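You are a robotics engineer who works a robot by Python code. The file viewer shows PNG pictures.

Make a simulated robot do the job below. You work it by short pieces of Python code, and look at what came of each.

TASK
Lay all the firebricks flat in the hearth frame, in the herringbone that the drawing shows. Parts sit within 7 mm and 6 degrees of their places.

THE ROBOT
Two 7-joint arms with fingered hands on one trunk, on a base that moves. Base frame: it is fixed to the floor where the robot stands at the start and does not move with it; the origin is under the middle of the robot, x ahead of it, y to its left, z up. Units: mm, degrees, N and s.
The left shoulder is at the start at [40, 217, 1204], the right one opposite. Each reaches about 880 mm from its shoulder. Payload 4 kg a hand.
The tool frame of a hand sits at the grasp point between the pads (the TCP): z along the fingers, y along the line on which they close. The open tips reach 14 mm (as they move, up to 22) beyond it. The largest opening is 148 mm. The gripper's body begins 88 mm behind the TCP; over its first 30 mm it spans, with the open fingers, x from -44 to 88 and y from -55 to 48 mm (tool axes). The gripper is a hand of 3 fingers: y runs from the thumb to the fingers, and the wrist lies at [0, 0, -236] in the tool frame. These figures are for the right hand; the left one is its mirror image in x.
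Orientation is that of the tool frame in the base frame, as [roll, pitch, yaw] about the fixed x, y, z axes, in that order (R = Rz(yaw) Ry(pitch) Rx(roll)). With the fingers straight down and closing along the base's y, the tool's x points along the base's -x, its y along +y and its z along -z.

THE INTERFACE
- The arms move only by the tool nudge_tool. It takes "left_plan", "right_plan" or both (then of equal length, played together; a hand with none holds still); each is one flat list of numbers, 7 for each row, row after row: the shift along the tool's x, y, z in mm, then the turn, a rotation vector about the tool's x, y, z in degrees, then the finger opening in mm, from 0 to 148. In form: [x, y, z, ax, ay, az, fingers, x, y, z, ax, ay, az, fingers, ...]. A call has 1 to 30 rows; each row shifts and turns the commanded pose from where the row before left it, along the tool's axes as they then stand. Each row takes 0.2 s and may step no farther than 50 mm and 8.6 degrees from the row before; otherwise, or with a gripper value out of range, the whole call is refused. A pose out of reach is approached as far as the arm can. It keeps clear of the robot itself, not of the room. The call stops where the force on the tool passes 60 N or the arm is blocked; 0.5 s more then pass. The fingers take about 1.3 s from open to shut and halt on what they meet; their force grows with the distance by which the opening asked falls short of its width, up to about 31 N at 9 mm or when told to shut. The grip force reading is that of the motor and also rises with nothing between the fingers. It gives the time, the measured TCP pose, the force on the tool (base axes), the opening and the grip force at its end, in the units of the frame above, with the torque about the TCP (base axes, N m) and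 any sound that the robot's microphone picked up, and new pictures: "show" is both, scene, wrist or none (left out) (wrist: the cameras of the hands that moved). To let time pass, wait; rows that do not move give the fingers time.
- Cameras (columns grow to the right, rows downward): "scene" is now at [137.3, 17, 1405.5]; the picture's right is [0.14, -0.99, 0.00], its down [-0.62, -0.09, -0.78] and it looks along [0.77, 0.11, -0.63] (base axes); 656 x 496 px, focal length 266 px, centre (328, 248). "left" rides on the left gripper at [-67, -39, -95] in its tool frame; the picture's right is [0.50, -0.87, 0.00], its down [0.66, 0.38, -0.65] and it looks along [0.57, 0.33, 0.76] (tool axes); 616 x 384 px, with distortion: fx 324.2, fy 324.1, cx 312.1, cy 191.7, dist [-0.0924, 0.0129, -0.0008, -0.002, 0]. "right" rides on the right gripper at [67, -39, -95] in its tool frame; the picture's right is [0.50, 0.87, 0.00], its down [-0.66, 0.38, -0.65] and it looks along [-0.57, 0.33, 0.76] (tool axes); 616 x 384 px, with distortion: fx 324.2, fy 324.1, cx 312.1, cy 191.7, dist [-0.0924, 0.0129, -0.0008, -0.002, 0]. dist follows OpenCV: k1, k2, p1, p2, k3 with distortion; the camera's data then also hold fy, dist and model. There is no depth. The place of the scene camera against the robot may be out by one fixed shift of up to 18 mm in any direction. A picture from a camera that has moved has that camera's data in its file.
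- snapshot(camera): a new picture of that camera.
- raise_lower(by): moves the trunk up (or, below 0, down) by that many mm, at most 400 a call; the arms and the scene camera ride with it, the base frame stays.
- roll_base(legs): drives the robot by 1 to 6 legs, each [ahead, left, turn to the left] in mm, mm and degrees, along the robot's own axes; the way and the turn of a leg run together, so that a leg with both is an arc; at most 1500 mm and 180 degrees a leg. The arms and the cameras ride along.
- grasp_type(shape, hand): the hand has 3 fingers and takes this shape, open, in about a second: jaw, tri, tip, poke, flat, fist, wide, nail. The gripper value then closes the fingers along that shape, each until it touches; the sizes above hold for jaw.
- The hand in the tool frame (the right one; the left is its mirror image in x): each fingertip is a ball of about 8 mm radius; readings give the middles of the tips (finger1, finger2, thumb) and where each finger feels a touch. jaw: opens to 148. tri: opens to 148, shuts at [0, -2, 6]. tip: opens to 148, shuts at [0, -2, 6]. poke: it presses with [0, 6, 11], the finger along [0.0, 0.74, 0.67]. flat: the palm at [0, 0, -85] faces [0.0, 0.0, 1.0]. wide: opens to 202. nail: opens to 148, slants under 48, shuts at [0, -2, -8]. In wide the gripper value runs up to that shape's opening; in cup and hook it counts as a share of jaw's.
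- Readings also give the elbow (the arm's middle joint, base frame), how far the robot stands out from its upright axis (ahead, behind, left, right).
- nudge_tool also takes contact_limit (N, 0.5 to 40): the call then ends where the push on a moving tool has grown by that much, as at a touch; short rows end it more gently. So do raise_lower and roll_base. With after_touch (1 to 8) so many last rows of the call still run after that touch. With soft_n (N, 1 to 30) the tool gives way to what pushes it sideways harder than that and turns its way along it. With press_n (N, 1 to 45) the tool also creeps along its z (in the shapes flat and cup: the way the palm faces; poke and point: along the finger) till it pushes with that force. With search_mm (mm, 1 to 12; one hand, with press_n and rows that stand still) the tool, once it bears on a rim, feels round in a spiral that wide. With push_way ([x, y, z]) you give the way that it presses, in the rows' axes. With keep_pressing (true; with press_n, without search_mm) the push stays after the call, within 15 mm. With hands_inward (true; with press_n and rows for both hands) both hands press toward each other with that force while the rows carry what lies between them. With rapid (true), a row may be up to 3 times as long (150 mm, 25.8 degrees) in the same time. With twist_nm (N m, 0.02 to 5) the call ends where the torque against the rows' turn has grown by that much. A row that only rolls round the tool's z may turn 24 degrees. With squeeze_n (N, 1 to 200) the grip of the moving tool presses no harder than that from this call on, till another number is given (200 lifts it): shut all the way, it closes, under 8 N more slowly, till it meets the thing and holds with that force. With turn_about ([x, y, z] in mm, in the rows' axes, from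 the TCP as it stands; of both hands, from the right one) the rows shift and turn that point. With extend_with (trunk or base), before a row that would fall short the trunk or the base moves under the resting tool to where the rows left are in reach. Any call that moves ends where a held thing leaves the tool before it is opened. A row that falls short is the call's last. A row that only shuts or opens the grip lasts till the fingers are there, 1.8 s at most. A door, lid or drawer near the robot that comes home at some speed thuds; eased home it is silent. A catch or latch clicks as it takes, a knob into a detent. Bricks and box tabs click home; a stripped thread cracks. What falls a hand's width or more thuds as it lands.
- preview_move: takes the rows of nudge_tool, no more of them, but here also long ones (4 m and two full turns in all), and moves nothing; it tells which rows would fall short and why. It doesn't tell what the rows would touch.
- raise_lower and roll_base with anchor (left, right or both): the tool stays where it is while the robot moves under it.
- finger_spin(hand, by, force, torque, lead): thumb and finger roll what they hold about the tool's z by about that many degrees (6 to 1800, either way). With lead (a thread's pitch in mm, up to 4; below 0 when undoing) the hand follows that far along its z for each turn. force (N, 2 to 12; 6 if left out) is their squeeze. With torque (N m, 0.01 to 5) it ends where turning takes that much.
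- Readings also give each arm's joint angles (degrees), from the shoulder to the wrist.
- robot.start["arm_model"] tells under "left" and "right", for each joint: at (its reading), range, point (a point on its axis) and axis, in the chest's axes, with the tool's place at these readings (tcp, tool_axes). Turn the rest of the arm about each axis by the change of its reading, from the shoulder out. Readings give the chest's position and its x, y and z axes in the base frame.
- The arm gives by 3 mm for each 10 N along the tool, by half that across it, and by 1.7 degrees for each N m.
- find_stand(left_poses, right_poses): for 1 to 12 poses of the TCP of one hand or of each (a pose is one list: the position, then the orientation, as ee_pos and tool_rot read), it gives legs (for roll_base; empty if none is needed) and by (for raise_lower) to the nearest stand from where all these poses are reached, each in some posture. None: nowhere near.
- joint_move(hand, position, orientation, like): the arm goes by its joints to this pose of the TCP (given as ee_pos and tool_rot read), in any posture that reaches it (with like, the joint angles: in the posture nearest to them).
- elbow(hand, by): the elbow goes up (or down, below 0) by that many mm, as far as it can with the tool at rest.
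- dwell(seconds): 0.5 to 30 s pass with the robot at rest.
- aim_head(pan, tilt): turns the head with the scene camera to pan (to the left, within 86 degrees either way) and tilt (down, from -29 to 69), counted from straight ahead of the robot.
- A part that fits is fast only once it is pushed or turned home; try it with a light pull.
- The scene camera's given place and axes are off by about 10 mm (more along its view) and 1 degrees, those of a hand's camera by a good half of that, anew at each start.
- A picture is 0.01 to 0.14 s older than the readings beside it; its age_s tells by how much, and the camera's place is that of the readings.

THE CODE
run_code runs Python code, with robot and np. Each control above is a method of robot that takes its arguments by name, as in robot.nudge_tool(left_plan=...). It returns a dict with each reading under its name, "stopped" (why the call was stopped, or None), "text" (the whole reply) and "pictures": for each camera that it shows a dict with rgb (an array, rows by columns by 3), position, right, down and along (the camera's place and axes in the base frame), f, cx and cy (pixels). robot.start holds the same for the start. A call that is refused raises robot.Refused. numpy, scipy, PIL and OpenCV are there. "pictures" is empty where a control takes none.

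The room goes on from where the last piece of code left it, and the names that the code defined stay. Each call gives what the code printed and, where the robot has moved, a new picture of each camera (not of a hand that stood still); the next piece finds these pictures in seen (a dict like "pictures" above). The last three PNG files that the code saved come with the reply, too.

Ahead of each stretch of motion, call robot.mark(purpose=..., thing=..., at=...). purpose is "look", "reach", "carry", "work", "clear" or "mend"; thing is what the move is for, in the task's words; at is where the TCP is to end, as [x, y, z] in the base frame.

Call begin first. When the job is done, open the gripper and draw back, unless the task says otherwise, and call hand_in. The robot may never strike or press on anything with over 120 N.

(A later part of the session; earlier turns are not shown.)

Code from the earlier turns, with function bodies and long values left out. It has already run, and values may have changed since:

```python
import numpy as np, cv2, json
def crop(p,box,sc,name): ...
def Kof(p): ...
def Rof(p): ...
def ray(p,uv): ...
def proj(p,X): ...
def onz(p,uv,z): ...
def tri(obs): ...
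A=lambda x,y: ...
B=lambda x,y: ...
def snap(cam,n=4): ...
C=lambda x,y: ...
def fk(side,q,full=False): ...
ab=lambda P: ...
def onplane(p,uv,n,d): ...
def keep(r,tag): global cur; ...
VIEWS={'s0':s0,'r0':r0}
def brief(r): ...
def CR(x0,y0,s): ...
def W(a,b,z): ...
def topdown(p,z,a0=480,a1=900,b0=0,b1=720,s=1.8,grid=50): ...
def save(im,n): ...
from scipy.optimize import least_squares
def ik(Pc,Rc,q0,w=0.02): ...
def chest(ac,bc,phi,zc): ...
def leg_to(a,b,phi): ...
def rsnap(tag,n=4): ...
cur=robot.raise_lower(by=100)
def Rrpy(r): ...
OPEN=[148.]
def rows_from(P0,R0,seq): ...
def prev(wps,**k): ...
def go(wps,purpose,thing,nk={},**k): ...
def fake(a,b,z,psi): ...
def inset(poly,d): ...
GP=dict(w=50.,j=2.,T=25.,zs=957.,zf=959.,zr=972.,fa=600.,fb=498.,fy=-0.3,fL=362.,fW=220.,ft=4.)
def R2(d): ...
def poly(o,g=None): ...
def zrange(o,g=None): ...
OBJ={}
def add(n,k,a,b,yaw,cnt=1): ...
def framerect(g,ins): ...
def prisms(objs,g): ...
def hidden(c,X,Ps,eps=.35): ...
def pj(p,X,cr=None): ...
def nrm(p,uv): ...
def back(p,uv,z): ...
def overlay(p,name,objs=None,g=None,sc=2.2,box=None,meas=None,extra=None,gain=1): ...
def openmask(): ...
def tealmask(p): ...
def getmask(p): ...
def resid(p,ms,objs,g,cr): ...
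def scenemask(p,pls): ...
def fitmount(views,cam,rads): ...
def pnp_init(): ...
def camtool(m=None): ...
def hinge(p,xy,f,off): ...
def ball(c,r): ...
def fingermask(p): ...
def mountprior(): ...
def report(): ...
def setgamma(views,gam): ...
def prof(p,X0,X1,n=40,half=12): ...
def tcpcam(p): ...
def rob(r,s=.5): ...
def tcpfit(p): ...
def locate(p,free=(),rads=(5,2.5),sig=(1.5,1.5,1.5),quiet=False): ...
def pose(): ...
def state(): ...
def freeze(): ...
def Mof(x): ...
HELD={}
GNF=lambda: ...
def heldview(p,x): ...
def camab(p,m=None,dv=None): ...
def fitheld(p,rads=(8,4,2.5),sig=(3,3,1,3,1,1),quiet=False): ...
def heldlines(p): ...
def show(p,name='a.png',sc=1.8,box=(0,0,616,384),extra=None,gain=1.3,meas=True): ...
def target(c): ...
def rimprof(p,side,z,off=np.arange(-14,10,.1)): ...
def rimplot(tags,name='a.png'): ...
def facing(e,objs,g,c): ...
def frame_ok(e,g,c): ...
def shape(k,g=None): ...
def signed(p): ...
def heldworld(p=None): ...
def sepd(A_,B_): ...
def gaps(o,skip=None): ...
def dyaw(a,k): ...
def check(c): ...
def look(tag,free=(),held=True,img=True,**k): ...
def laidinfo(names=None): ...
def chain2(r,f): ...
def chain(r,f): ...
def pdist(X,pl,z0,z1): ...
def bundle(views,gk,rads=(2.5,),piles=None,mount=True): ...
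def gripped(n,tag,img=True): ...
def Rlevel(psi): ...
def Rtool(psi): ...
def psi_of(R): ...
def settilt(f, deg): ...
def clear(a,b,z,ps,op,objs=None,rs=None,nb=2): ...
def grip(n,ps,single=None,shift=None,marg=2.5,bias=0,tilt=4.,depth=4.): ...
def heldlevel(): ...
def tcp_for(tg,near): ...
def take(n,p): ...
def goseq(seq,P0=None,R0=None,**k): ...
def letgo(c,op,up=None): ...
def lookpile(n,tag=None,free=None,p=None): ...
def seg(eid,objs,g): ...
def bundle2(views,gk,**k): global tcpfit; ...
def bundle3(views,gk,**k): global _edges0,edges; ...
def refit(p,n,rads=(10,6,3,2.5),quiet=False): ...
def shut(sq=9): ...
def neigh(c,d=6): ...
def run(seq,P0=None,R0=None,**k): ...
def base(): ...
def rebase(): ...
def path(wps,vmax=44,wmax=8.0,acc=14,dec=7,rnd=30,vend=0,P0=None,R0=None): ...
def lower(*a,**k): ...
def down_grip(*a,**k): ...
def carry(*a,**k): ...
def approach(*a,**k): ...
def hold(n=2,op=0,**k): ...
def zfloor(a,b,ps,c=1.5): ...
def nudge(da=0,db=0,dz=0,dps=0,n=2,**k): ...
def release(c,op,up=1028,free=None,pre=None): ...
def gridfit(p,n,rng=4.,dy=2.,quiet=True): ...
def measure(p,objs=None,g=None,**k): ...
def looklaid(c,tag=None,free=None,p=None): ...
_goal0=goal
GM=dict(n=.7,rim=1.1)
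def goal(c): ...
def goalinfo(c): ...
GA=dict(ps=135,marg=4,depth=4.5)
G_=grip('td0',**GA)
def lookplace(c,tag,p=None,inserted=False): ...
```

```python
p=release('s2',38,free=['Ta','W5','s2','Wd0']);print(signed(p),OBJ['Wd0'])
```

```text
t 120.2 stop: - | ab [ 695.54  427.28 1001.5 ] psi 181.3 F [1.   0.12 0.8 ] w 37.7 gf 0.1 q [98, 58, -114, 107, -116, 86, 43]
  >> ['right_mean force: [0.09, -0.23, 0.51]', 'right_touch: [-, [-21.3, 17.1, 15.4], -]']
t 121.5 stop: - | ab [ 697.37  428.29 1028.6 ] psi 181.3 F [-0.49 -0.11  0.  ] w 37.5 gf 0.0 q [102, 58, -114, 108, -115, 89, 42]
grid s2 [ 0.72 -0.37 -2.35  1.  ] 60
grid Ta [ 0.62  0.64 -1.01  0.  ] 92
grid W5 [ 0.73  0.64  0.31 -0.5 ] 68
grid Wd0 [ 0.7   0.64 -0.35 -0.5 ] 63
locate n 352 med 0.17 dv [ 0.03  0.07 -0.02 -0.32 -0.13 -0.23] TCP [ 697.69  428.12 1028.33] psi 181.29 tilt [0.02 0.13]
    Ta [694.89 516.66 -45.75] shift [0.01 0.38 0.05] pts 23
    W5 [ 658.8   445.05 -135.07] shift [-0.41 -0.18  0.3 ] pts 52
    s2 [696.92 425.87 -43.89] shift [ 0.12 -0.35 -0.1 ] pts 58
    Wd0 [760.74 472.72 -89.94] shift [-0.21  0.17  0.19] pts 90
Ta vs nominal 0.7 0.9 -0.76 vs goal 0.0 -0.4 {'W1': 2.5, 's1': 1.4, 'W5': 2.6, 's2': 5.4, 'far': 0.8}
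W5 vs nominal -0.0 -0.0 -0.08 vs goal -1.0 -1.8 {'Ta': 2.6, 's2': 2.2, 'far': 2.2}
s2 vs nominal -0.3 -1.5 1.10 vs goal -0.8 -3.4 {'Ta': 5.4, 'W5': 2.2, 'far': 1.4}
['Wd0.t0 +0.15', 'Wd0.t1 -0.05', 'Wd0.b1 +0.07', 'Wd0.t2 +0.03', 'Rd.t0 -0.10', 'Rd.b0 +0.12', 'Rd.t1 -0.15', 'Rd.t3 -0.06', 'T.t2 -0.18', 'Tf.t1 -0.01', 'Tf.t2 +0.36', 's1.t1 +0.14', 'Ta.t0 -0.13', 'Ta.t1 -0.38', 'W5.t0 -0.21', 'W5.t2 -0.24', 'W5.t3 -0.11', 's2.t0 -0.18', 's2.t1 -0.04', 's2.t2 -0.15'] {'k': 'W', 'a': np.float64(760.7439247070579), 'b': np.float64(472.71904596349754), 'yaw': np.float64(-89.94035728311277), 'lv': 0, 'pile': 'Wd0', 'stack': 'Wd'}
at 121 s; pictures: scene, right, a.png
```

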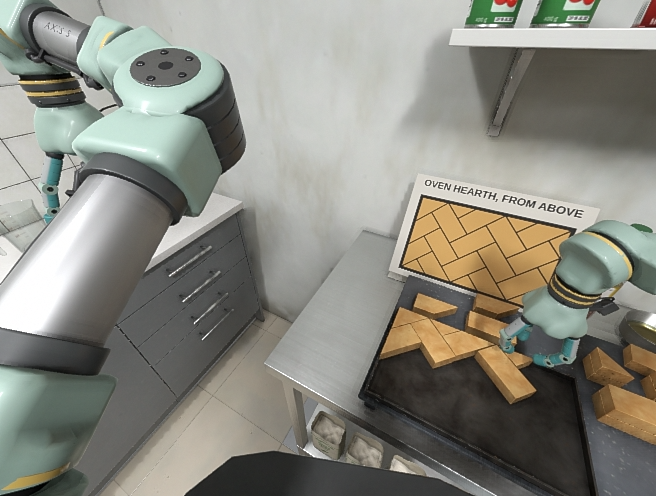

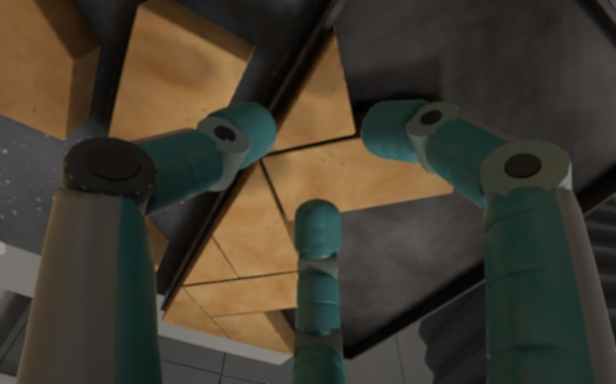

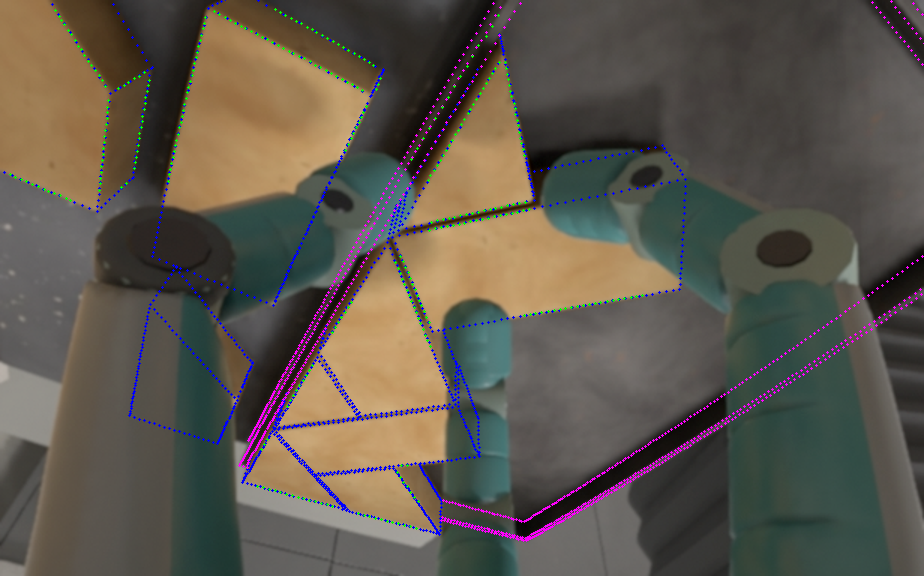

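```python
PUSH=set(['s2'])
def goal(c):
    t=_goal0(c)
    if c in OBJ: return t
    nb=[poly(o) for n,o in OBJ.items() if o.get('laid') and n not in PUSH and sepd(poly(o),poly(t))<6];h=np.array([GP['fW']/2-GP['ft'],GP['fL']/2-GP['ft']])
    def f(x):
        o=dict(t,a=t['a']+x[0],b=t['b']+x[1],yaw=t['yaw']+x[2]);pl=poly(o);L=(pl-[GP['fa'],GP['fb']])@R2(GP['fy'])
        g=np.r_[[sepd(pl,q)-GM['n'] for q in nb],h-abs(L).max(0)-GM['rim']];return np.r_[x[:2],x[2]*2.5,6*np.minimum(g,0)]
    x=least_squares(f,np.array([.01,.01,.01]),diff_step=1e-3).x
    return dict(t,a=t['a']+x[0],b=t['b']+x[1],yaw=t['yaw']+x[2])
goalinfo('Tb')
GA=dict(ps=180,marg=2.2,depth=3.5,tilt=5);G_=grip('L0',**GA);print(np.array(G_),clear(*G_))
p=approach('L0',G_,zc=1048,free=['Ra']);print(signed(p))
G_=grip('L0',**GA);print(np.array(G_),clear(*G_))
```

```text
Tb goal vs nominal 0.7 2.1 -0.00 {'W5': 0.9, 's2': -1.6, 'far': 1.1, 'right': 5.0}
[518.24  88.81 980.47 180.09  75.2 ] [[(2.1, 'L0'), (77.8, 'Ra')], [(2.1, 'L0'), (71.0, 'Ra')], [(1.3, 'Ra'), (2.0, 'L0')]]
stop error [1.37 0.37 0.33] psi -0.00
t 125.1 stop: - | ab [ 518.52   88.18 1003.7 ] psi 179.9 F [0.59 0.13 0.6 ] w 73.7 gf 0.1 q [110, 123, -110, 119, -137, 107, -16]
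refit L0 [530.1   82.26 -89.79] shift [-0.08 -0.07  0.12] n 156 med 0.36 [('t0', 51), ('t1', 44), ('b1', 20), ('v1', 3), ('t2', 11), ('v2', 4), ('t3', 23)]
refit Ra [599.21  83.56 -89.78] shift [0.14 1.21 0.14] n 43 med 0.12 [('t0', 2), ('t1', 15), ('t2', 26)]
locate n 202 med 0.26 dv [ 0.03  0.06  0.01 -0.79  0.04  0.56] TCP [ 517.93   88.14 1004.39] psi 179.94 tilt [ 4.62 -0.14]
['L0.t0 -0.08', 'L0.t1 -0.20', 'L0.b1 +0.31', 'L0.t2 -0.17', 'L0.t3 -0.27', 'Ra.t1 -0.09', 'Ra.t2 +0.09']
[518.12  88.73 980.47 180.23  75.2 ] [[(2.1, 'L0'), (78.4, 'Ra')], [(2.1, 'L0'), (71.3, 'Ra')], [(1.5, 'Ra'), (2.0, 'L0')]]
at 125 s; pictures: scene, right, a.png
```

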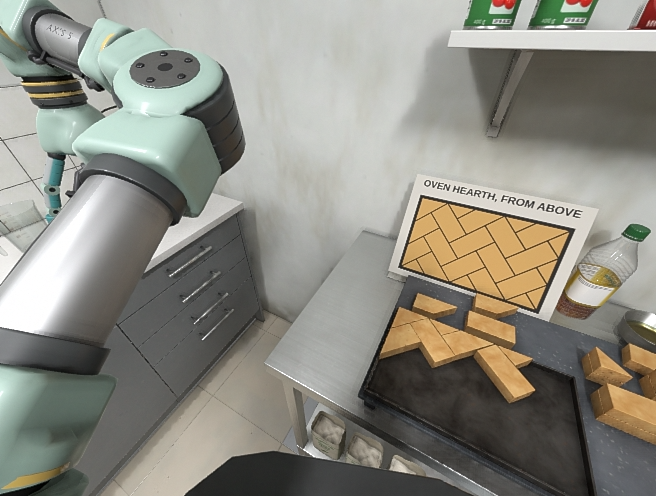

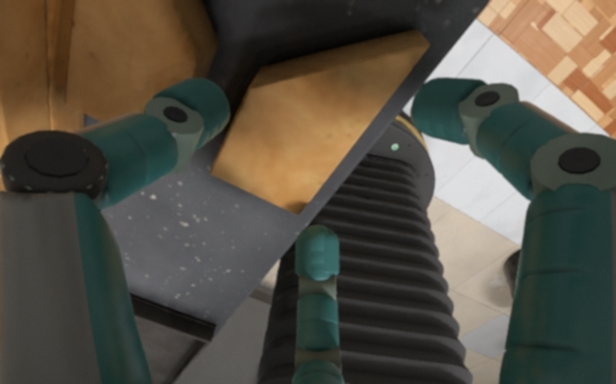

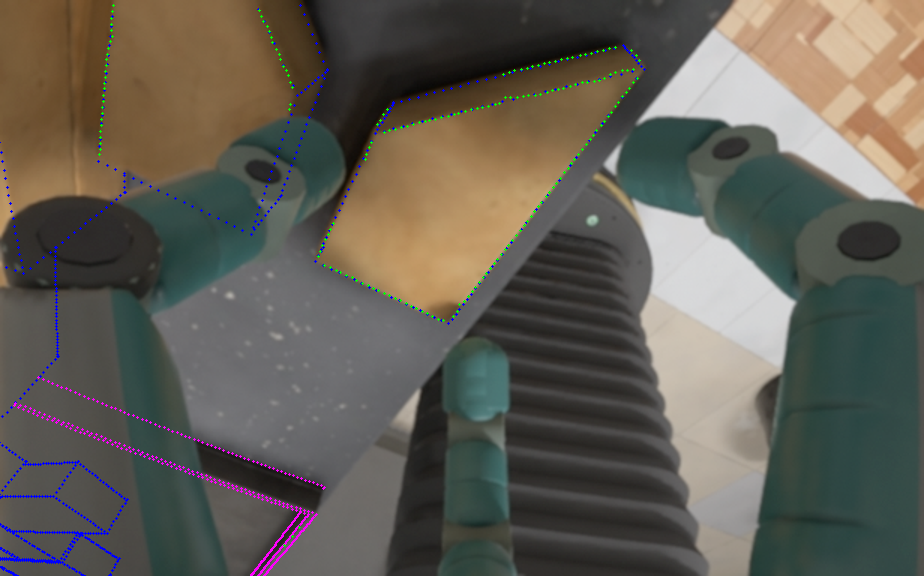

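```python
print(cur['right_fingertips'])
G_=list(grip('L0',**GA));G_[2]+=1;G_[0]+=.4
if down_grip('L0',G_):
    gripped('L0','g_L0',img=False);print(heldlevel(),'aim',np.array(G_))
    p=carry('Tb',(-1,-6),225,zc=1050)
```

```text
[[39.1, 23.0, 6.2], [-38.7, 21.3, 5.7], [0.5, -44.7, 5.6]]
stop error [-0.3  -0.67 -0.3 ] psi -0.16
t 126.7 stop: - | ab [517.84  88.96 982.1 ] psi 180.5 F [ 0.29  0.06 -0.4 ] w 73.7 gf 0.0 q [112, 124, -115, 119, -137, 102, -14]
t 128.0 stop: - | ab [517.81  89.05 981.8 ] psi 180.5 F [0.88 0.19 0.5 ] w 63.8 gf 9.0 q [112, 124, -115, 119, -137, 102, -14]
  >> ['right_mean force: [0.02, 0.0, 0.29]', 'right_touch: [[29.1, 12.3, 6.2], [-32.5, 12.8, 5.7], [0.6, -36.3, 6.5]]']
tips [[30.1, 17.3, 6.0], [-33.7, 19.1, 6.3], [0.1, -43.3, 5.7]]
held [-10.44   6.95 -25.51  91.26   0.7   -4.55] change [-1.06  0.45 -0.51  1.26  0.7   0.45] sd [0.21 0.22 0.39 0.29 0.47 0.51] n 220 med 0.17 [('t0', 38), ('t1', 67), ('b1', 58), ('v1', 5), ('t2', 15), ('v2', 4), ('t3', 33)]
locate n 51 med 0.17 dv [-0.01  0.03 -0.   -0.58 -0.18 -0.55] TCP [517.9   89.32 981.16] psi 180.49 tilt [5.01 0.21]
(array([-12.62,   6.95, -24.5 ]), np.float64(91.22774838575035)) aim [518.52  88.73 981.47 180.23  75.2 ]
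stop error [-0.63  0.59  0.39] psi 0.27
t 131.3 stop: - | ab [ 681.46  367.   1017.3 ] psi 223.7 F [ 0.26 -0.25 -1.9 ] w 58.9 gf 8.4 q [104, 70, -118, 115, -118, 84, -3]
  >> ['right_touch: [[23.1, 12.3, 4.8], [-23.6, 10.3, 4.8], [0.2, -37.0, 5.0]]']
held [-11.99   7.39 -25.04  89.93   3.2   -2.5 ] change [-1.55  0.44  0.47 -1.33  2.5   2.05] sd [0.15 0.19 0.39 0.35 0.46 0.63] n 212 med 0.26 [('t0', 28), ('t1', 68), ('b1', 59), ('v1', 7), ('t2', 13), ('v2', 4), ('t3', 33)]
locate n 170 med 0.17 dv [ 0.04  0.03  0.07  0.26 -0.18  0.13] TCP [ 681.56  367.32 1017.13] psi 223.79 tilt [3.51 3.13]
    W5 [ 659.59  444.63 -135.01] shift [ 0.79 -0.42  0.06] pts 31
    s2 [696.92 425.87 -43.89] shift [0. 0. 0.] pts 0
piece-goal da 2.0 db -4.1 dyaw -1.46 | bottom 31.9 over floor | tilt [-3.92  0.91] gaps {'W5': 4.4, 's2': -0.7, 'far': -1.3, 'right': -0.4}
W5 vs nominal 0.8 -0.4 -0.03 vs goal -0.3 -2.2 {'Ta': 2.3, 's2': 1.4, 'far': 1.4}
s2 vs nominal -0.3 -1.5 1.10 vs goal -0.8 -3.4 {'Ta': 5.4, 'W5': 1.4, 'far': 1.4}
at 131 s; pictures: scene, right, a.png
```

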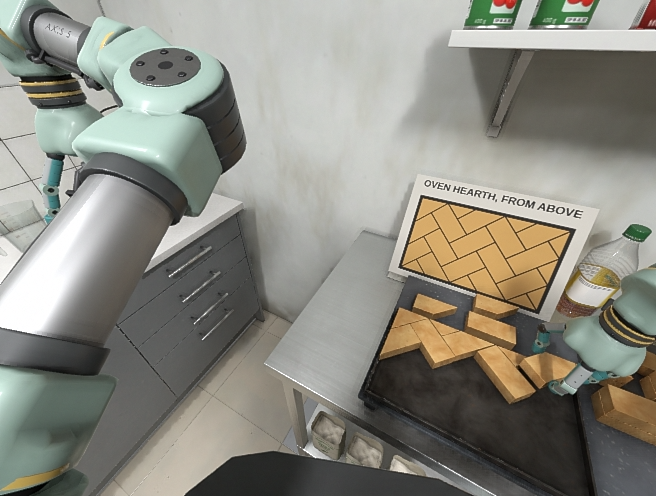

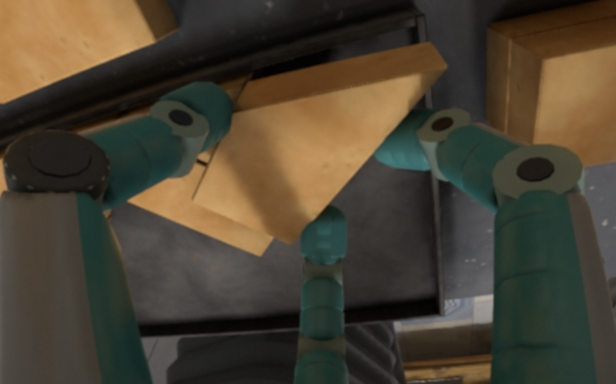

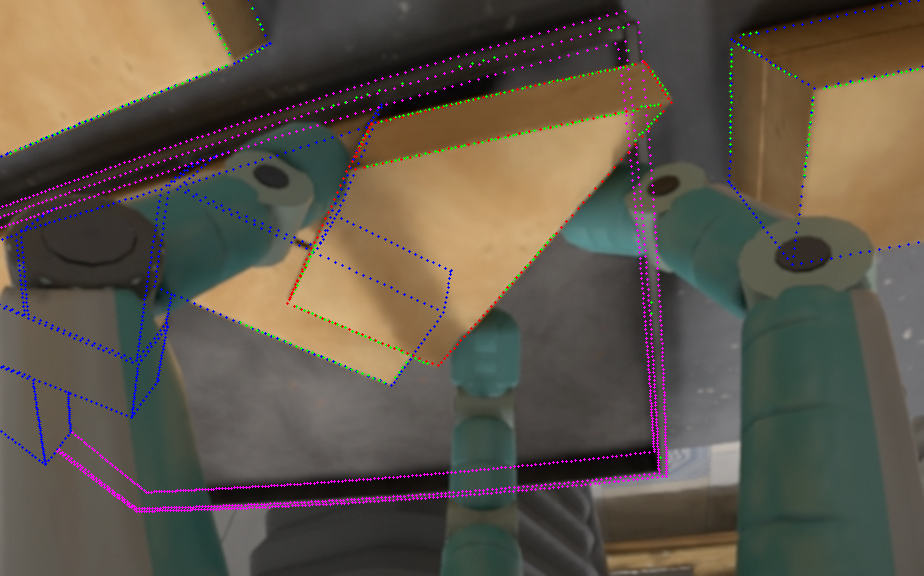

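```python
def shut(sq=9):
    big=OPEN[0]>60
    hold(4 if big else 2,squeeze_n=sq)
    for i in range(3):
        if cur['right_gripper_force']<.8*sq or (big and cur['right_gripper_width']>60.8 and i<2): hold(3)
    print('tips',cur['right_fingertips']);return cur['right_gripper_force']>=.8*sq
goalinfo('Tb')
p=lower('Tb',np.array([-1.5,-4.5]),push=(-.2,0),slide=3)
```

```text
Tb goal vs nominal 0.7 1.4 -0.03 {'W5': 0.7, 's2': -1.0, 'far': 1.1, 'right': 4.2}
stop error [1.62 0.52 0.83] psi 0.01
end [679.48 370.91] 997.6999999999962 in 1007.6979055913506 drop 12.5
t 133.2 stop: - | ab [678.18 371.71 997.9 ] psi 225.2 F [ 1.28 -0.23 -2.3 ] w 58.9 gf 8.5 q [101, 70, -118, 115, -119, 80, -2]
  >> ['right_touch: [[23.1, 11.1, 4.7], [-24.3, 10.7, 5.2], [0.2, -38.1, 5.9]]']
held [-12.51   7.12 -25.35  90.11   3.14  -2.82] change [-0.52 -0.27 -0.31  0.18 -0.06 -0.32] sd [0.2  0.21 0.29 0.23 0.3  0.37] n 139 med 0.28 [('t0', 28), ('t1', 66), ('t2', 12), ('t3', 33)]
locate n 176 med 0.19 dv [-0.   -0.01 -0.04  0.71 -0.37  0.14] TCP [679.24 371.06 998.28] psi 225.15 tilt [3.61 3.32]
    W5 [ 660.3   444.79 -135.05] shift [ 0.7   0.16 -0.04] pts 36
    s2 [696.92 425.87 -43.89] shift [0. 0. 0.] pts 0
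piece-goal da -0.2 db 1.1 dyaw 0.11 | bottom 12.8 over floor | tilt [-3.85  0.9 ] gaps {'W5': -0.3, 's2': -1.3, 'far': 1.2, 'right': 4.8}
W5 vs nominal 1.5 -0.3 -0.06 vs goal 0.4 -2.1 {'Ta': 1.7, 's2': 1.0, 'far': 0.7}
s2 vs nominal -0.3 -1.5 1.10 vs goal -0.8 -3.4 {'Ta': 5.4, 'W5': 1.0, 'far': 1.4}
at 133 s; pictures: scene, right, a.png
```

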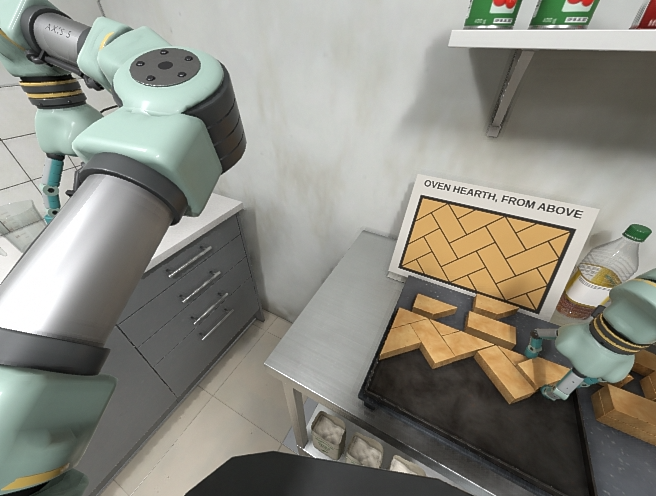

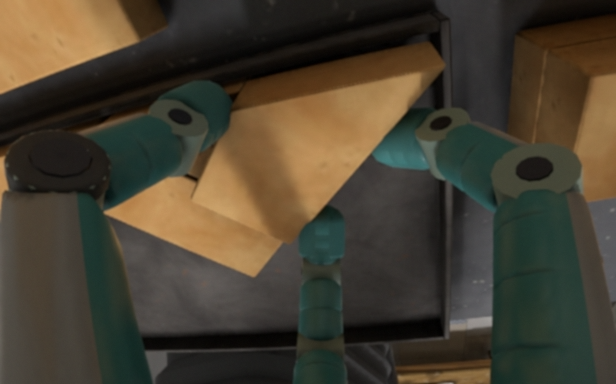

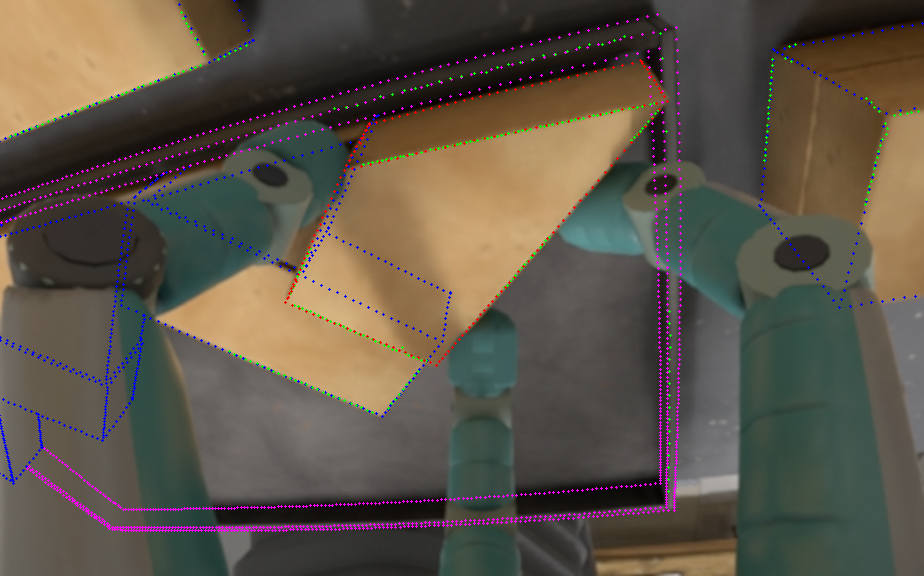

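```python
PUSH=set()
p=release('Tb',80,free=['W5','s2','Tb']);print(signed(p));rimplot(['h_Tb','l_Tb','r_Tb','h_W5','r_Ta'],'b.png')
```

```text
t 134.5 stop: - | ab [677.5  370.63 999.4 ] psi 225.2 F [ 0.44 -0.62  0.2 ] w 79.7 gf 0.0 q [101, 70, -118, 115, -119, 80, -2]
  >> ['right_mean force: [0.06, -0.23, -0.54]']
t 135.7 stop: - | ab [ 680.94  370.77 1027.7 ] psi 225.2 F [-0.03 -0.31  1.2 ] w 80.1 gf 0.1 q [106, 70, -119, 115, -116, 84, -5]
grid Tb [ 0.72  0.62 -1.03  0.  ] 122
grid W5 [ 0.72 -0.68 -0.02  0.  ] 84
grid s2 [ 0.64  1.96  1.3  -1.  ] 33
locate n 289 med 0.17 dv [ 0.05 -0.01  0.1   0.46  0.06 -0.86] TCP [ 681.6   370.61 1026.7 ] psi 225.25 tilt [3.32 3.95]
    W5 [ 659.55  445.25 -135.21] shift [ 0.16  0.3  -0.05] pts 43
    s2 [698.68 427.17 -44.91] shift [-0.25 -0.   -0.04] pts 9
    Tb [695.3  376.02 -45.6 ] shift [-0.42  0.77 -0.27] pts 85
W5 vs nominal 0.7 0.2 -0.22 vs goal -0.3 -1.6 {'Ta': 1.9, 's2': 2.6, 'Tb': 1.2, 'far': 1.4}
s2 vs nominal 1.5 -0.2 0.08 vs goal 0.9 -2.1 {'Ta': 5.0, 'W5': 2.6, 'Tb': 0.4, 'far': 0.3}
Tb vs nominal 1.1 1.6 -0.61 vs goal 0.4 -0.5 {'W5': 1.2, 's2': 0.4, 'far': 0.5, 'right': 4.3}
['Wb0.b3 +0.04', 'Wb1.t2 -0.15', 'Wb1.t3 -0.05', 'Wd0.t0 -0.04', 'Wd0.t1 -0.12', 'W5.t0 +0.00', 'W5.t1 -0.08', 's2.t1 -0.07', 'Tb.t0 -0.04', 'Tb.t1 -0.05']
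at 136 s; pictures: scene, right, a.png, b.png
```

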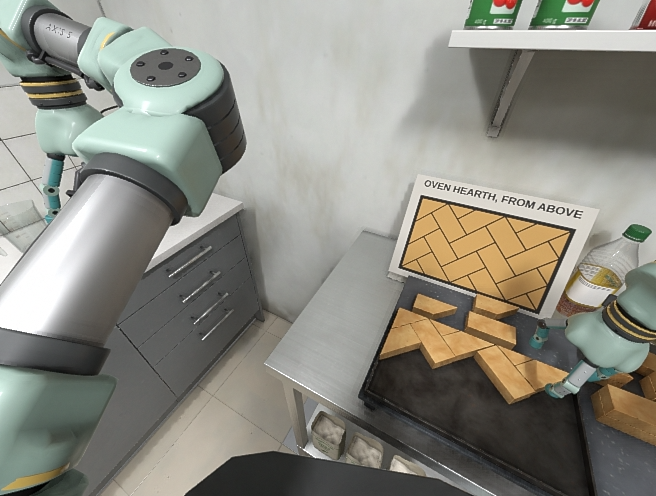

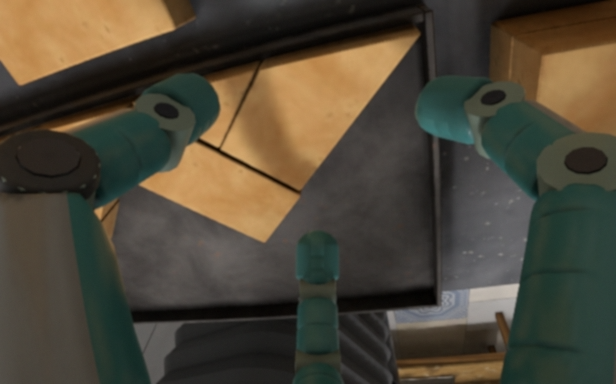

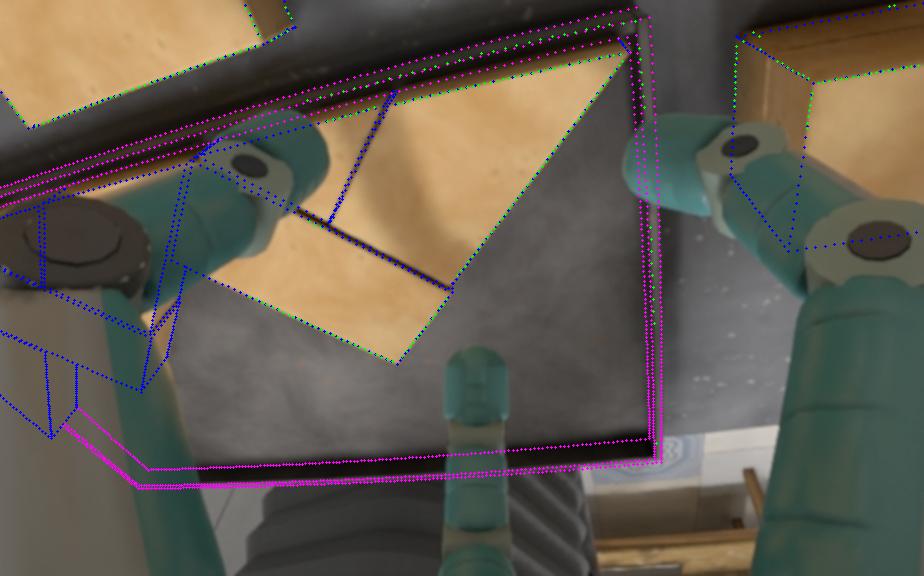

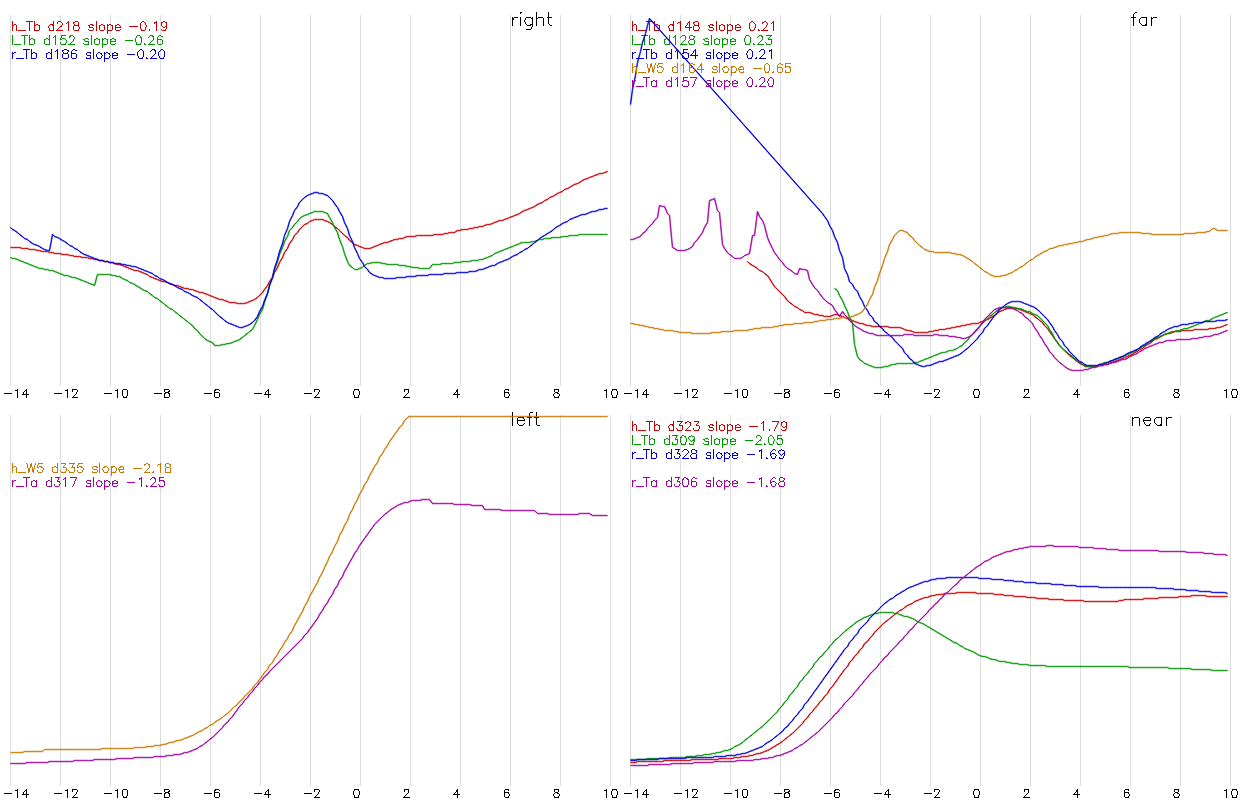

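```python
def others(n,G_): return [([x for x in f if x[1]!=n]+[None])[0] for f in clear(*G_,nb=3)]
for sh in (-6,-3,0):
    G_=grip('Wc0',170,single=350,shift=sh,tilt=4,depth=3.5);print(sh,others('Wc0',G_))
G_=grip('tb1',135,marg=4,depth=4.5);print(np.array(G_),others('tb1',G_))
for c in ('s6','W3','W7'): goalinfo(c)
```

```text
-6 [(13.9, 'ta1'), (13.9, 'tb0'), (73.6, 'tb0')]
-3 [(11.0, 'ta1'), (11.3, 'tb0'), (74.4, 'tb0')]
0 [(8.0, 'ta1'), (8.8, 'tb0'), (75.3, 'tb0')]
[ 749.97  181.01 1008.19  135.06   36.13] [(13.7, 'Wb1'), (15.7, 'tb0'), (15.8, 'tb0')]
s6 goal vs nominal 0.8 2.4 0.00 {'Tb': 1.1, 'far': 2.4, 'right': 3.8}
W3 goal vs nominal 1.5 1.4 0.00 {'W1': 1.0, 'Ta': 1.1, 'W5': 2.3}
W7 goal vs nominal 0.9 1.7 0.00 {'W5': 0.7, 'Tb': 2.1, 'right': 3.5}
at 136 s; pictures: none, as the robot has not moved
```

```python
GA=dict(ps=170,single=350,shift=-1,tilt=4,depth=4);G_=grip('Wc0',**GA)
p=approach('Wc0',G_,zc=1045)
```

```text
stop error [ 2.35 -0.46 -1.3 ] psi 0.10
t 138.8 stop: - | ab [ 809.62  161.79 1005.5 ] psi 170.0 F [-0.28 -0.57  0.5 ] w 76.0 gf 0.1 q [98, 70, -116, 66, -105, 83, 1]
refit Wc0 [ 822.85  160.37 -100.02] shift [ 0.33 -0.19  0.01] n 144 med 0.2 [('t0', 50), ('t1', 20), ('b1', 14), ('v1', 2), ('t2', 36), ('t3', 22)]
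locate n 413 med 0.43 dv [ 0.04 -0.1  -0.06 -0.22  0.26 -0.95] TCP [ 809.88  161.99 1004.04] psi 169.83 tilt [ 4.06 -0.62]
at 139 s; pictures: scene, right, a.png
```

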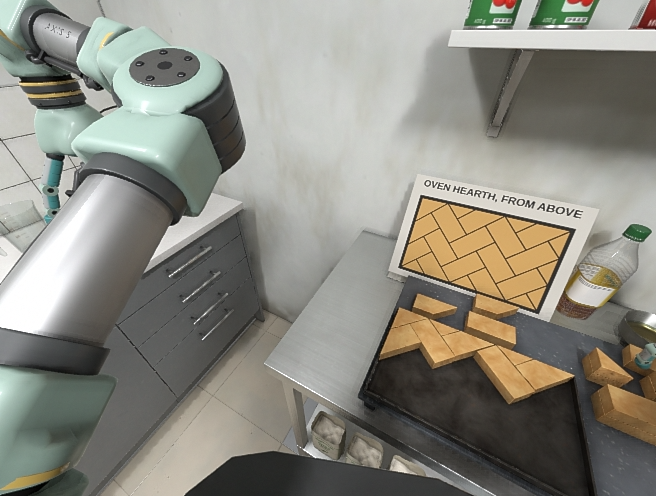

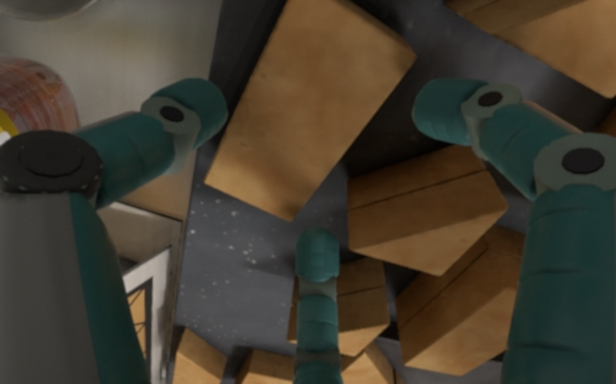

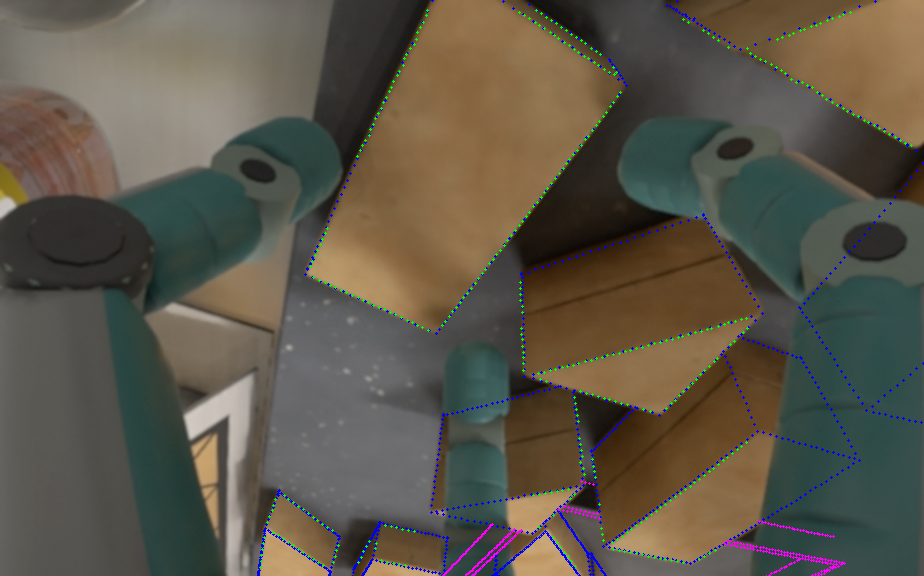

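```python
GP['zs']=957.1
locate(VIEWS['a_Wc0'],rads=(2.5,),quiet=True);refit(VIEWS['a_Wc0'],'Wc0',rads=(2.5,))
G_=grip('Wc0',**GA)
if down_grip('Wc0',G_):
    gripped('Wc0','g_Wc0',img=False);print(heldlevel(),'aim',np.array(G_))
    p=carry('W3',(-5,0),225,zc=1048)
```

```text
refit Wc0 [ 823.02  160.21 -100.  ] shift [ 0.08 -0.07 -0.  ] n 145 med 0.16 [('t0', 50), ('t1', 21), ('b1', 14), ('v1', 2), ('t2', 36), ('t3', 22)]
stop error [-1.   -1.69 -0.25] psi -0.14
t 140.5 stop: - | ab [811.23 163.78 982.2 ] psi 169.9 F [-0.13 -0.34  0.2 ] w 76.0 gf 0.0 q [94, 69, -115, 65, -103, 80, 2]
t 142.4 stop: - | ab [811.07 164.05 982.  ] psi 170.0 F [-0.83  1.46  0.4 ] w 59.8 gf 9.3 q [94, 69, -115, 65, -103, 80, 2]
  >> ['right_mean force: [-0.16, 0.26, 0.19]', 'right_touch: [[27.3, 12.3, 4.6], [-24.9, 11.9, 4.5], [-0.3, -37.6, 4.7]]']
tips [[26.6, 18.2, 4.9], [-25.0, 17.3, 5.8], [-0.3, -41.3, 5.7]]
held [-10.58   1.58 -25.64  90.09  -0.04  -4.25] change [-0.32  0.58 -1.55  0.09 -0.04 -0.25] sd [0.22 0.15 0.23 0.16 0.25 0.47] n 170 med 0.19 [('t0', 27), ('t1', 35), ('b1', 24), ('v1', 2), ('t2', 49), ('t3', 33)]
locate n 176 med 0.36 dv [ 0.   -0.03 -0.03  0.56 -0.37 -0.39] TCP [811.58 163.41 981.61] psi 169.89 tilt [ 3.99 -0.67]
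(array([-12.35,   1.58, -24.84]), np.float64(90.09375586258899)) aim [811.46 163.27 981.12 170.    76.  ]
stop error [0.12 0.14 1.19] psi -0.11
t 146.1 stop: - | ab [ 606.59  511.36 1015.5 ] psi 225.0 F [ 0.33  0.38 -2.7 ] w 59.4 gf 9.3 q [100, 50, -115, 127, -122, 83, 29]
  >> ['right_touch: [[27.4, 10.6, 5.4], [-24.8, 9.3, 6.1], [0.1, -38.5, 6.7]]']
held [-12.4    1.4  -26.58  90.27   0.84  -4.11] change [-1.82 -0.19 -0.94  0.17  0.88  0.14] sd [0.25 0.2  0.28 0.15 0.3  0.59] n 167 med 0.22 [('t0', 27), ('t1', 33), ('b1', 23), ('v1', 3), ('t2', 48), ('t3', 33)]
locate n 135 med 0.18 dv [ 0.01 -0.04  0.02  0.67 -0.35 -0.12] TCP [ 607.14  511.7  1015.24] psi 225.02 tilt [2.69 2.67]
    W1 [ 659.25  587.86 -135.69] shift [-0.23  0.24 -0.04] pts 43
    Ta [694.72 516.85 -45.93] shift [-0.18  0.18 -0.18] pts 31
    W5 [ 659.31  445.44 -135.31] shift [-0.24  0.19 -0.1 ] pts 41
piece-goal da -6.8 db 3.6 dyaw 0.25 | bottom 28.2 over floor | tilt [-0.39  0.83] gaps {'W1': 3.3, 'Ta': 3.3}
W1 vs nominal 0.5 1.4 -0.70 vs goal -0.6 0.4 {'T': 1.5, 'Tf': 1.6, 's1': 1.4, 'Ta': 2.5, 'far': 1.5}
Ta vs nominal 0.6 1.0 -0.94 vs goal -0.2 -0.3 {'W1': 2.5, 's1': 1.3, 'W5': 1.9, 's2': 5.3, 'far': 0.9}
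W5 vs nominal 0.5 0.4 -0.32 vs goal -0.5 -1.4 {'Ta': 1.9, 's2': 2.8, 'Tb': 1.5, 'far': 1.6}
at 146 s; pictures: scene, right, a.png
```

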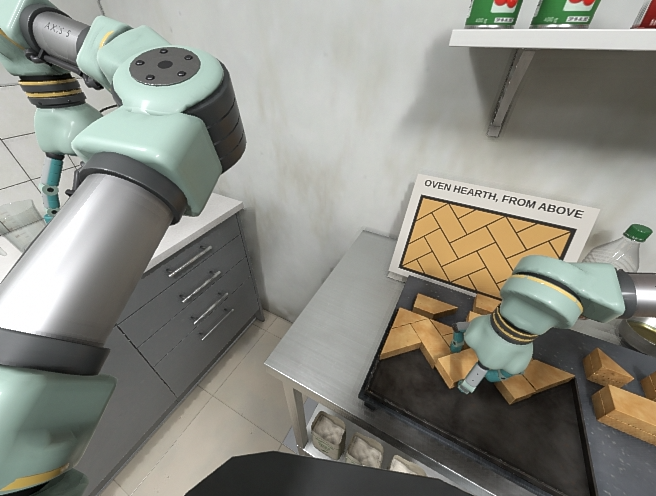

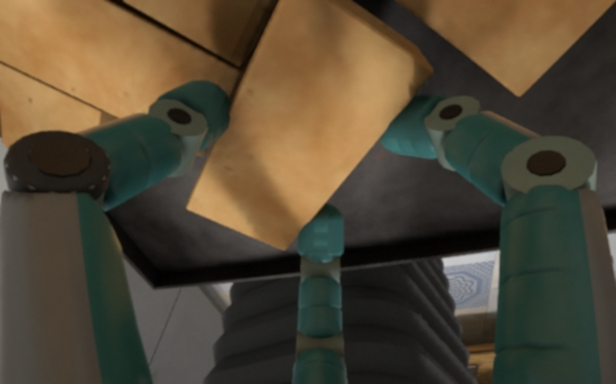

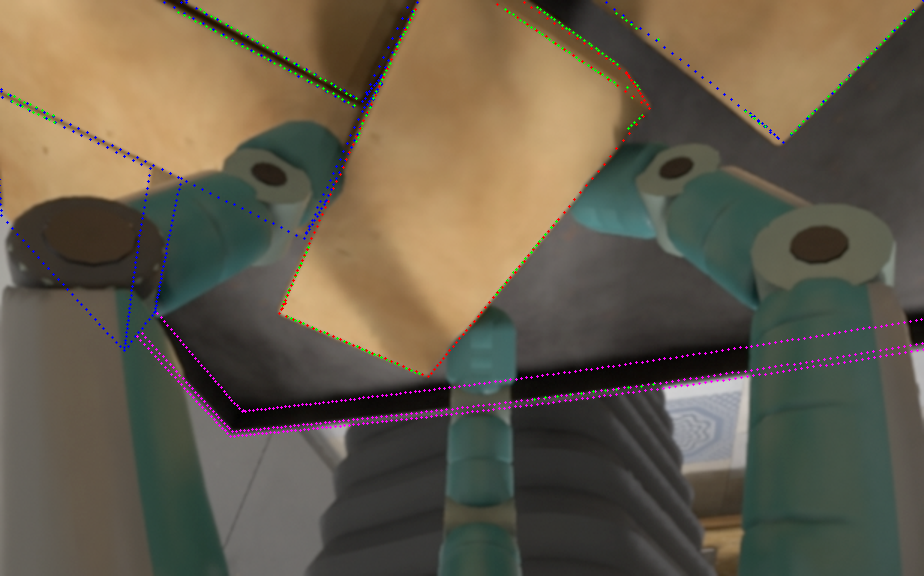

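```python
goalinfo('W3')
p=lower('W3',np.array([-4,0.]))
```

```text
W3 goal vs nominal 1.5 1.4 0.00 {'W1': 1.0, 'Ta': 1.2, 'W5': 2.0}
stop error [-2.91  2.16 -1.4 ] psi 0.11
end [613.83 508.11] 998.0999999999963 in 1009.4471624057248 drop 11.2
t 147.8 stop: - | ab [612.85 507.51 997.3 ] psi 225.0 F [-0.92  0.93 -3.  ] w 59.4 gf 8.8 q [98, 50, -115, 125, -124, 82, 28]
  >> ['right_touch: [[28.0, 10.3, 4.9], [-24.5, 10.2, 5.9], [0.2, -38.9, 5.7]]']
held [-12.35   1.22 -26.77  90.14   0.64  -4.1 ] change [ 0.05 -0.18 -0.19 -0.12 -0.2   0.  ] sd [0.15 0.15 0.21 0.14 0.22 0.34] n 142 med 0.13 [('t0', 28), ('t1', 33), ('t2', 48), ('t3', 33)]
locate n 127 med 0.19 dv [ 0.01  0.    0.01 -0.26  0.12  0.25] TCP [612.92 507.57 998.51] psi 225.03 tilt [2.63 2.69]
    W1 [ 658.92  588.2  -135.29] shift [-0.33  0.33  0.4 ] pts 40
    Ta [694.53 516.64 -45.97] shift [-0.18 -0.2  -0.04] pts 29
    W5 [ 659.14  445.8  -135.36] shift [-0.17  0.36 -0.05] pts 31
piece-goal da -1.2 db -0.4 dyaw 0.15 | bottom 11.3 over floor | tilt [-0.18  0.66] gaps {'W1': 2.3, 'Ta': 1.9, 'W5': 2.1}
W1 vs nominal 0.1 1.7 -0.31 vs goal -0.9 0.8 {'T': 1.6, 'Tf': 1.1, 's1': 2.2, 'Ta': 2.6, 'far': 2.0}
Ta vs nominal 0.4 0.8 -0.98 vs goal -0.3 -0.5 {'W1': 2.6, 's1': 1.5, 'W5': 1.5, 's2': 5.3, 'far': 1.1}
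W5 vs nominal 0.3 0.7 -0.37 vs goal -0.7 -1.1 {'Ta': 1.5, 's2': 3.1, 'Tb': 2.0, 'far': 1.7}
at 148 s; pictures: scene, right, a.png
```

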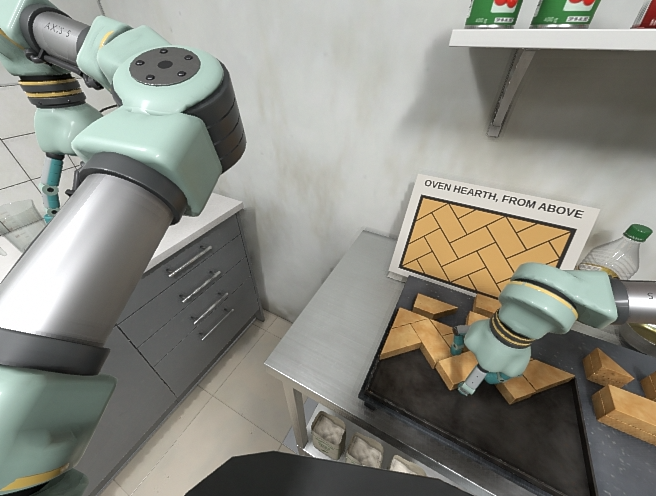

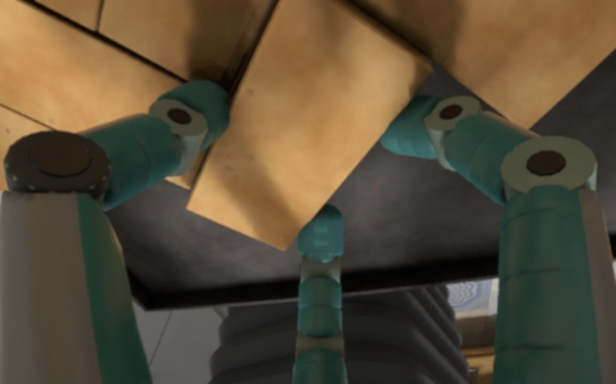

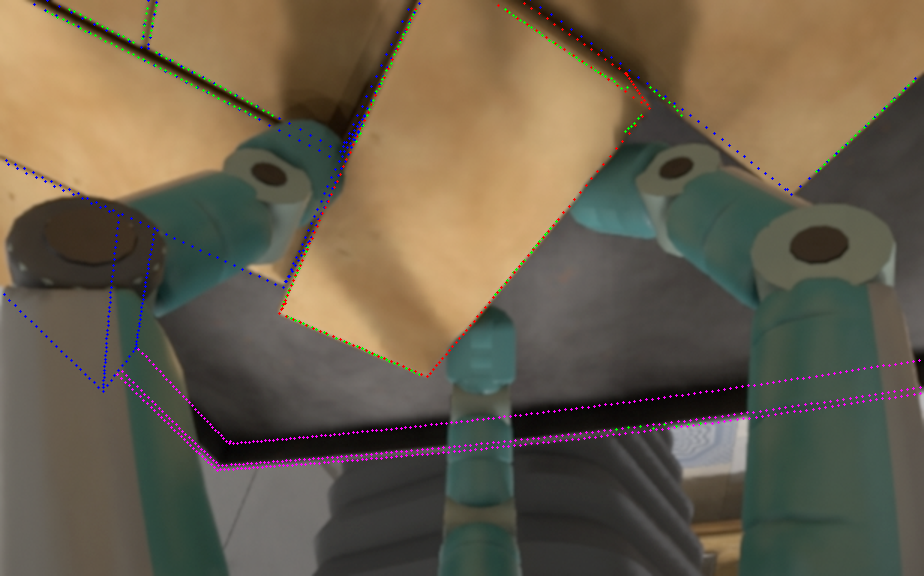

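```python
p=release('W3',78,pre=(1.7,.3,0));print(signed(p))
```

```text
t 149.4 stop: - | ab [615.44 506.43 998.1 ] psi 225.0 F [-0.17  0.78  0.2 ] w 77.9 gf 0.1 q [98, 50, -115, 125, -124, 82, 28]
t 150.8 stop: - | ab [ 614.78  505.26 1028.1 ] psi 225.1 F [ 0.01 -0.51 -0.6 ] w 77.7 gf 0.0 q [102, 51, -114, 126, -121, 84, 26]
grid W3 [ 0.69 -0.37 -0.04  0.  ] 117
grid W1 [ 0.63  0.31 -0.68  0.  ] 75
grid Ta [ 0.86 -0.02  0.64  0.5 ] 40
grid W5 [ 0.78 -0.68 -0.02 -0.5 ] 43
locate n 235 med 0.11 dv [ 0.07 -0.03 -0.03  0.25  0.67  0.77] TCP [ 615.21  506.8  1029.69] psi 225.01 tilt [3.15 3.06]
    W1 [ 659.1   587.95 -134.93] shift [-0.44  0.52  0.12] pts 56
    Ta [695.12 517.1  -45.84] shift [ 0.48 -0.11 -0.28] pts 42
    W5 [ 658.35  445.72 -135.84] shift [ 0.31 -0.22  0.11] pts 37
    W3 [625.1  517.08 -45.28] shift [ 0.11  0.22 -0.17] pts 68
W1 vs nominal 0.3 1.4 0.06 vs goal -0.7 0.5 {'T': 1.8, 'Tf': 1.1, 's1': 2.2, 'Ta': 2.2, 'W3': 0.9, 'far': 1.9}
Ta vs nominal 1.0 1.3 -0.85 vs goal 0.2 -0.0 {'W1': 2.2, 's1': 0.9, 'W5': 3.1, 's2': 5.2, 'W3': 1.8, 'far': 0.6}
W5 vs nominal -0.5 0.6 -0.85 vs goal -1.5 -1.1 {'Ta': 3.1, 's2': 3.2, 'Tb': 2.6, 'W3': 1.1, 'far': 2.4}
W3 vs nominal 1.7 1.3 -0.30 vs goal 0.2 -0.1 {'W1': 0.9, 'Ta': 1.8, 'W5': 1.1}
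['T.t0 +0.08', 'W1.t2 -0.04', 'W1.t3 +0.01', 's1.t2 -0.57', 'Ta.t0 -0.18', 'Ta.t3 -0.04', 'W5.t0 -0.03', 'W5.t1 +0.01', 'W3.t0 -0.01', 'W3.t3 -0.03']
at 151 s; pictures: scene, right, a.png
```

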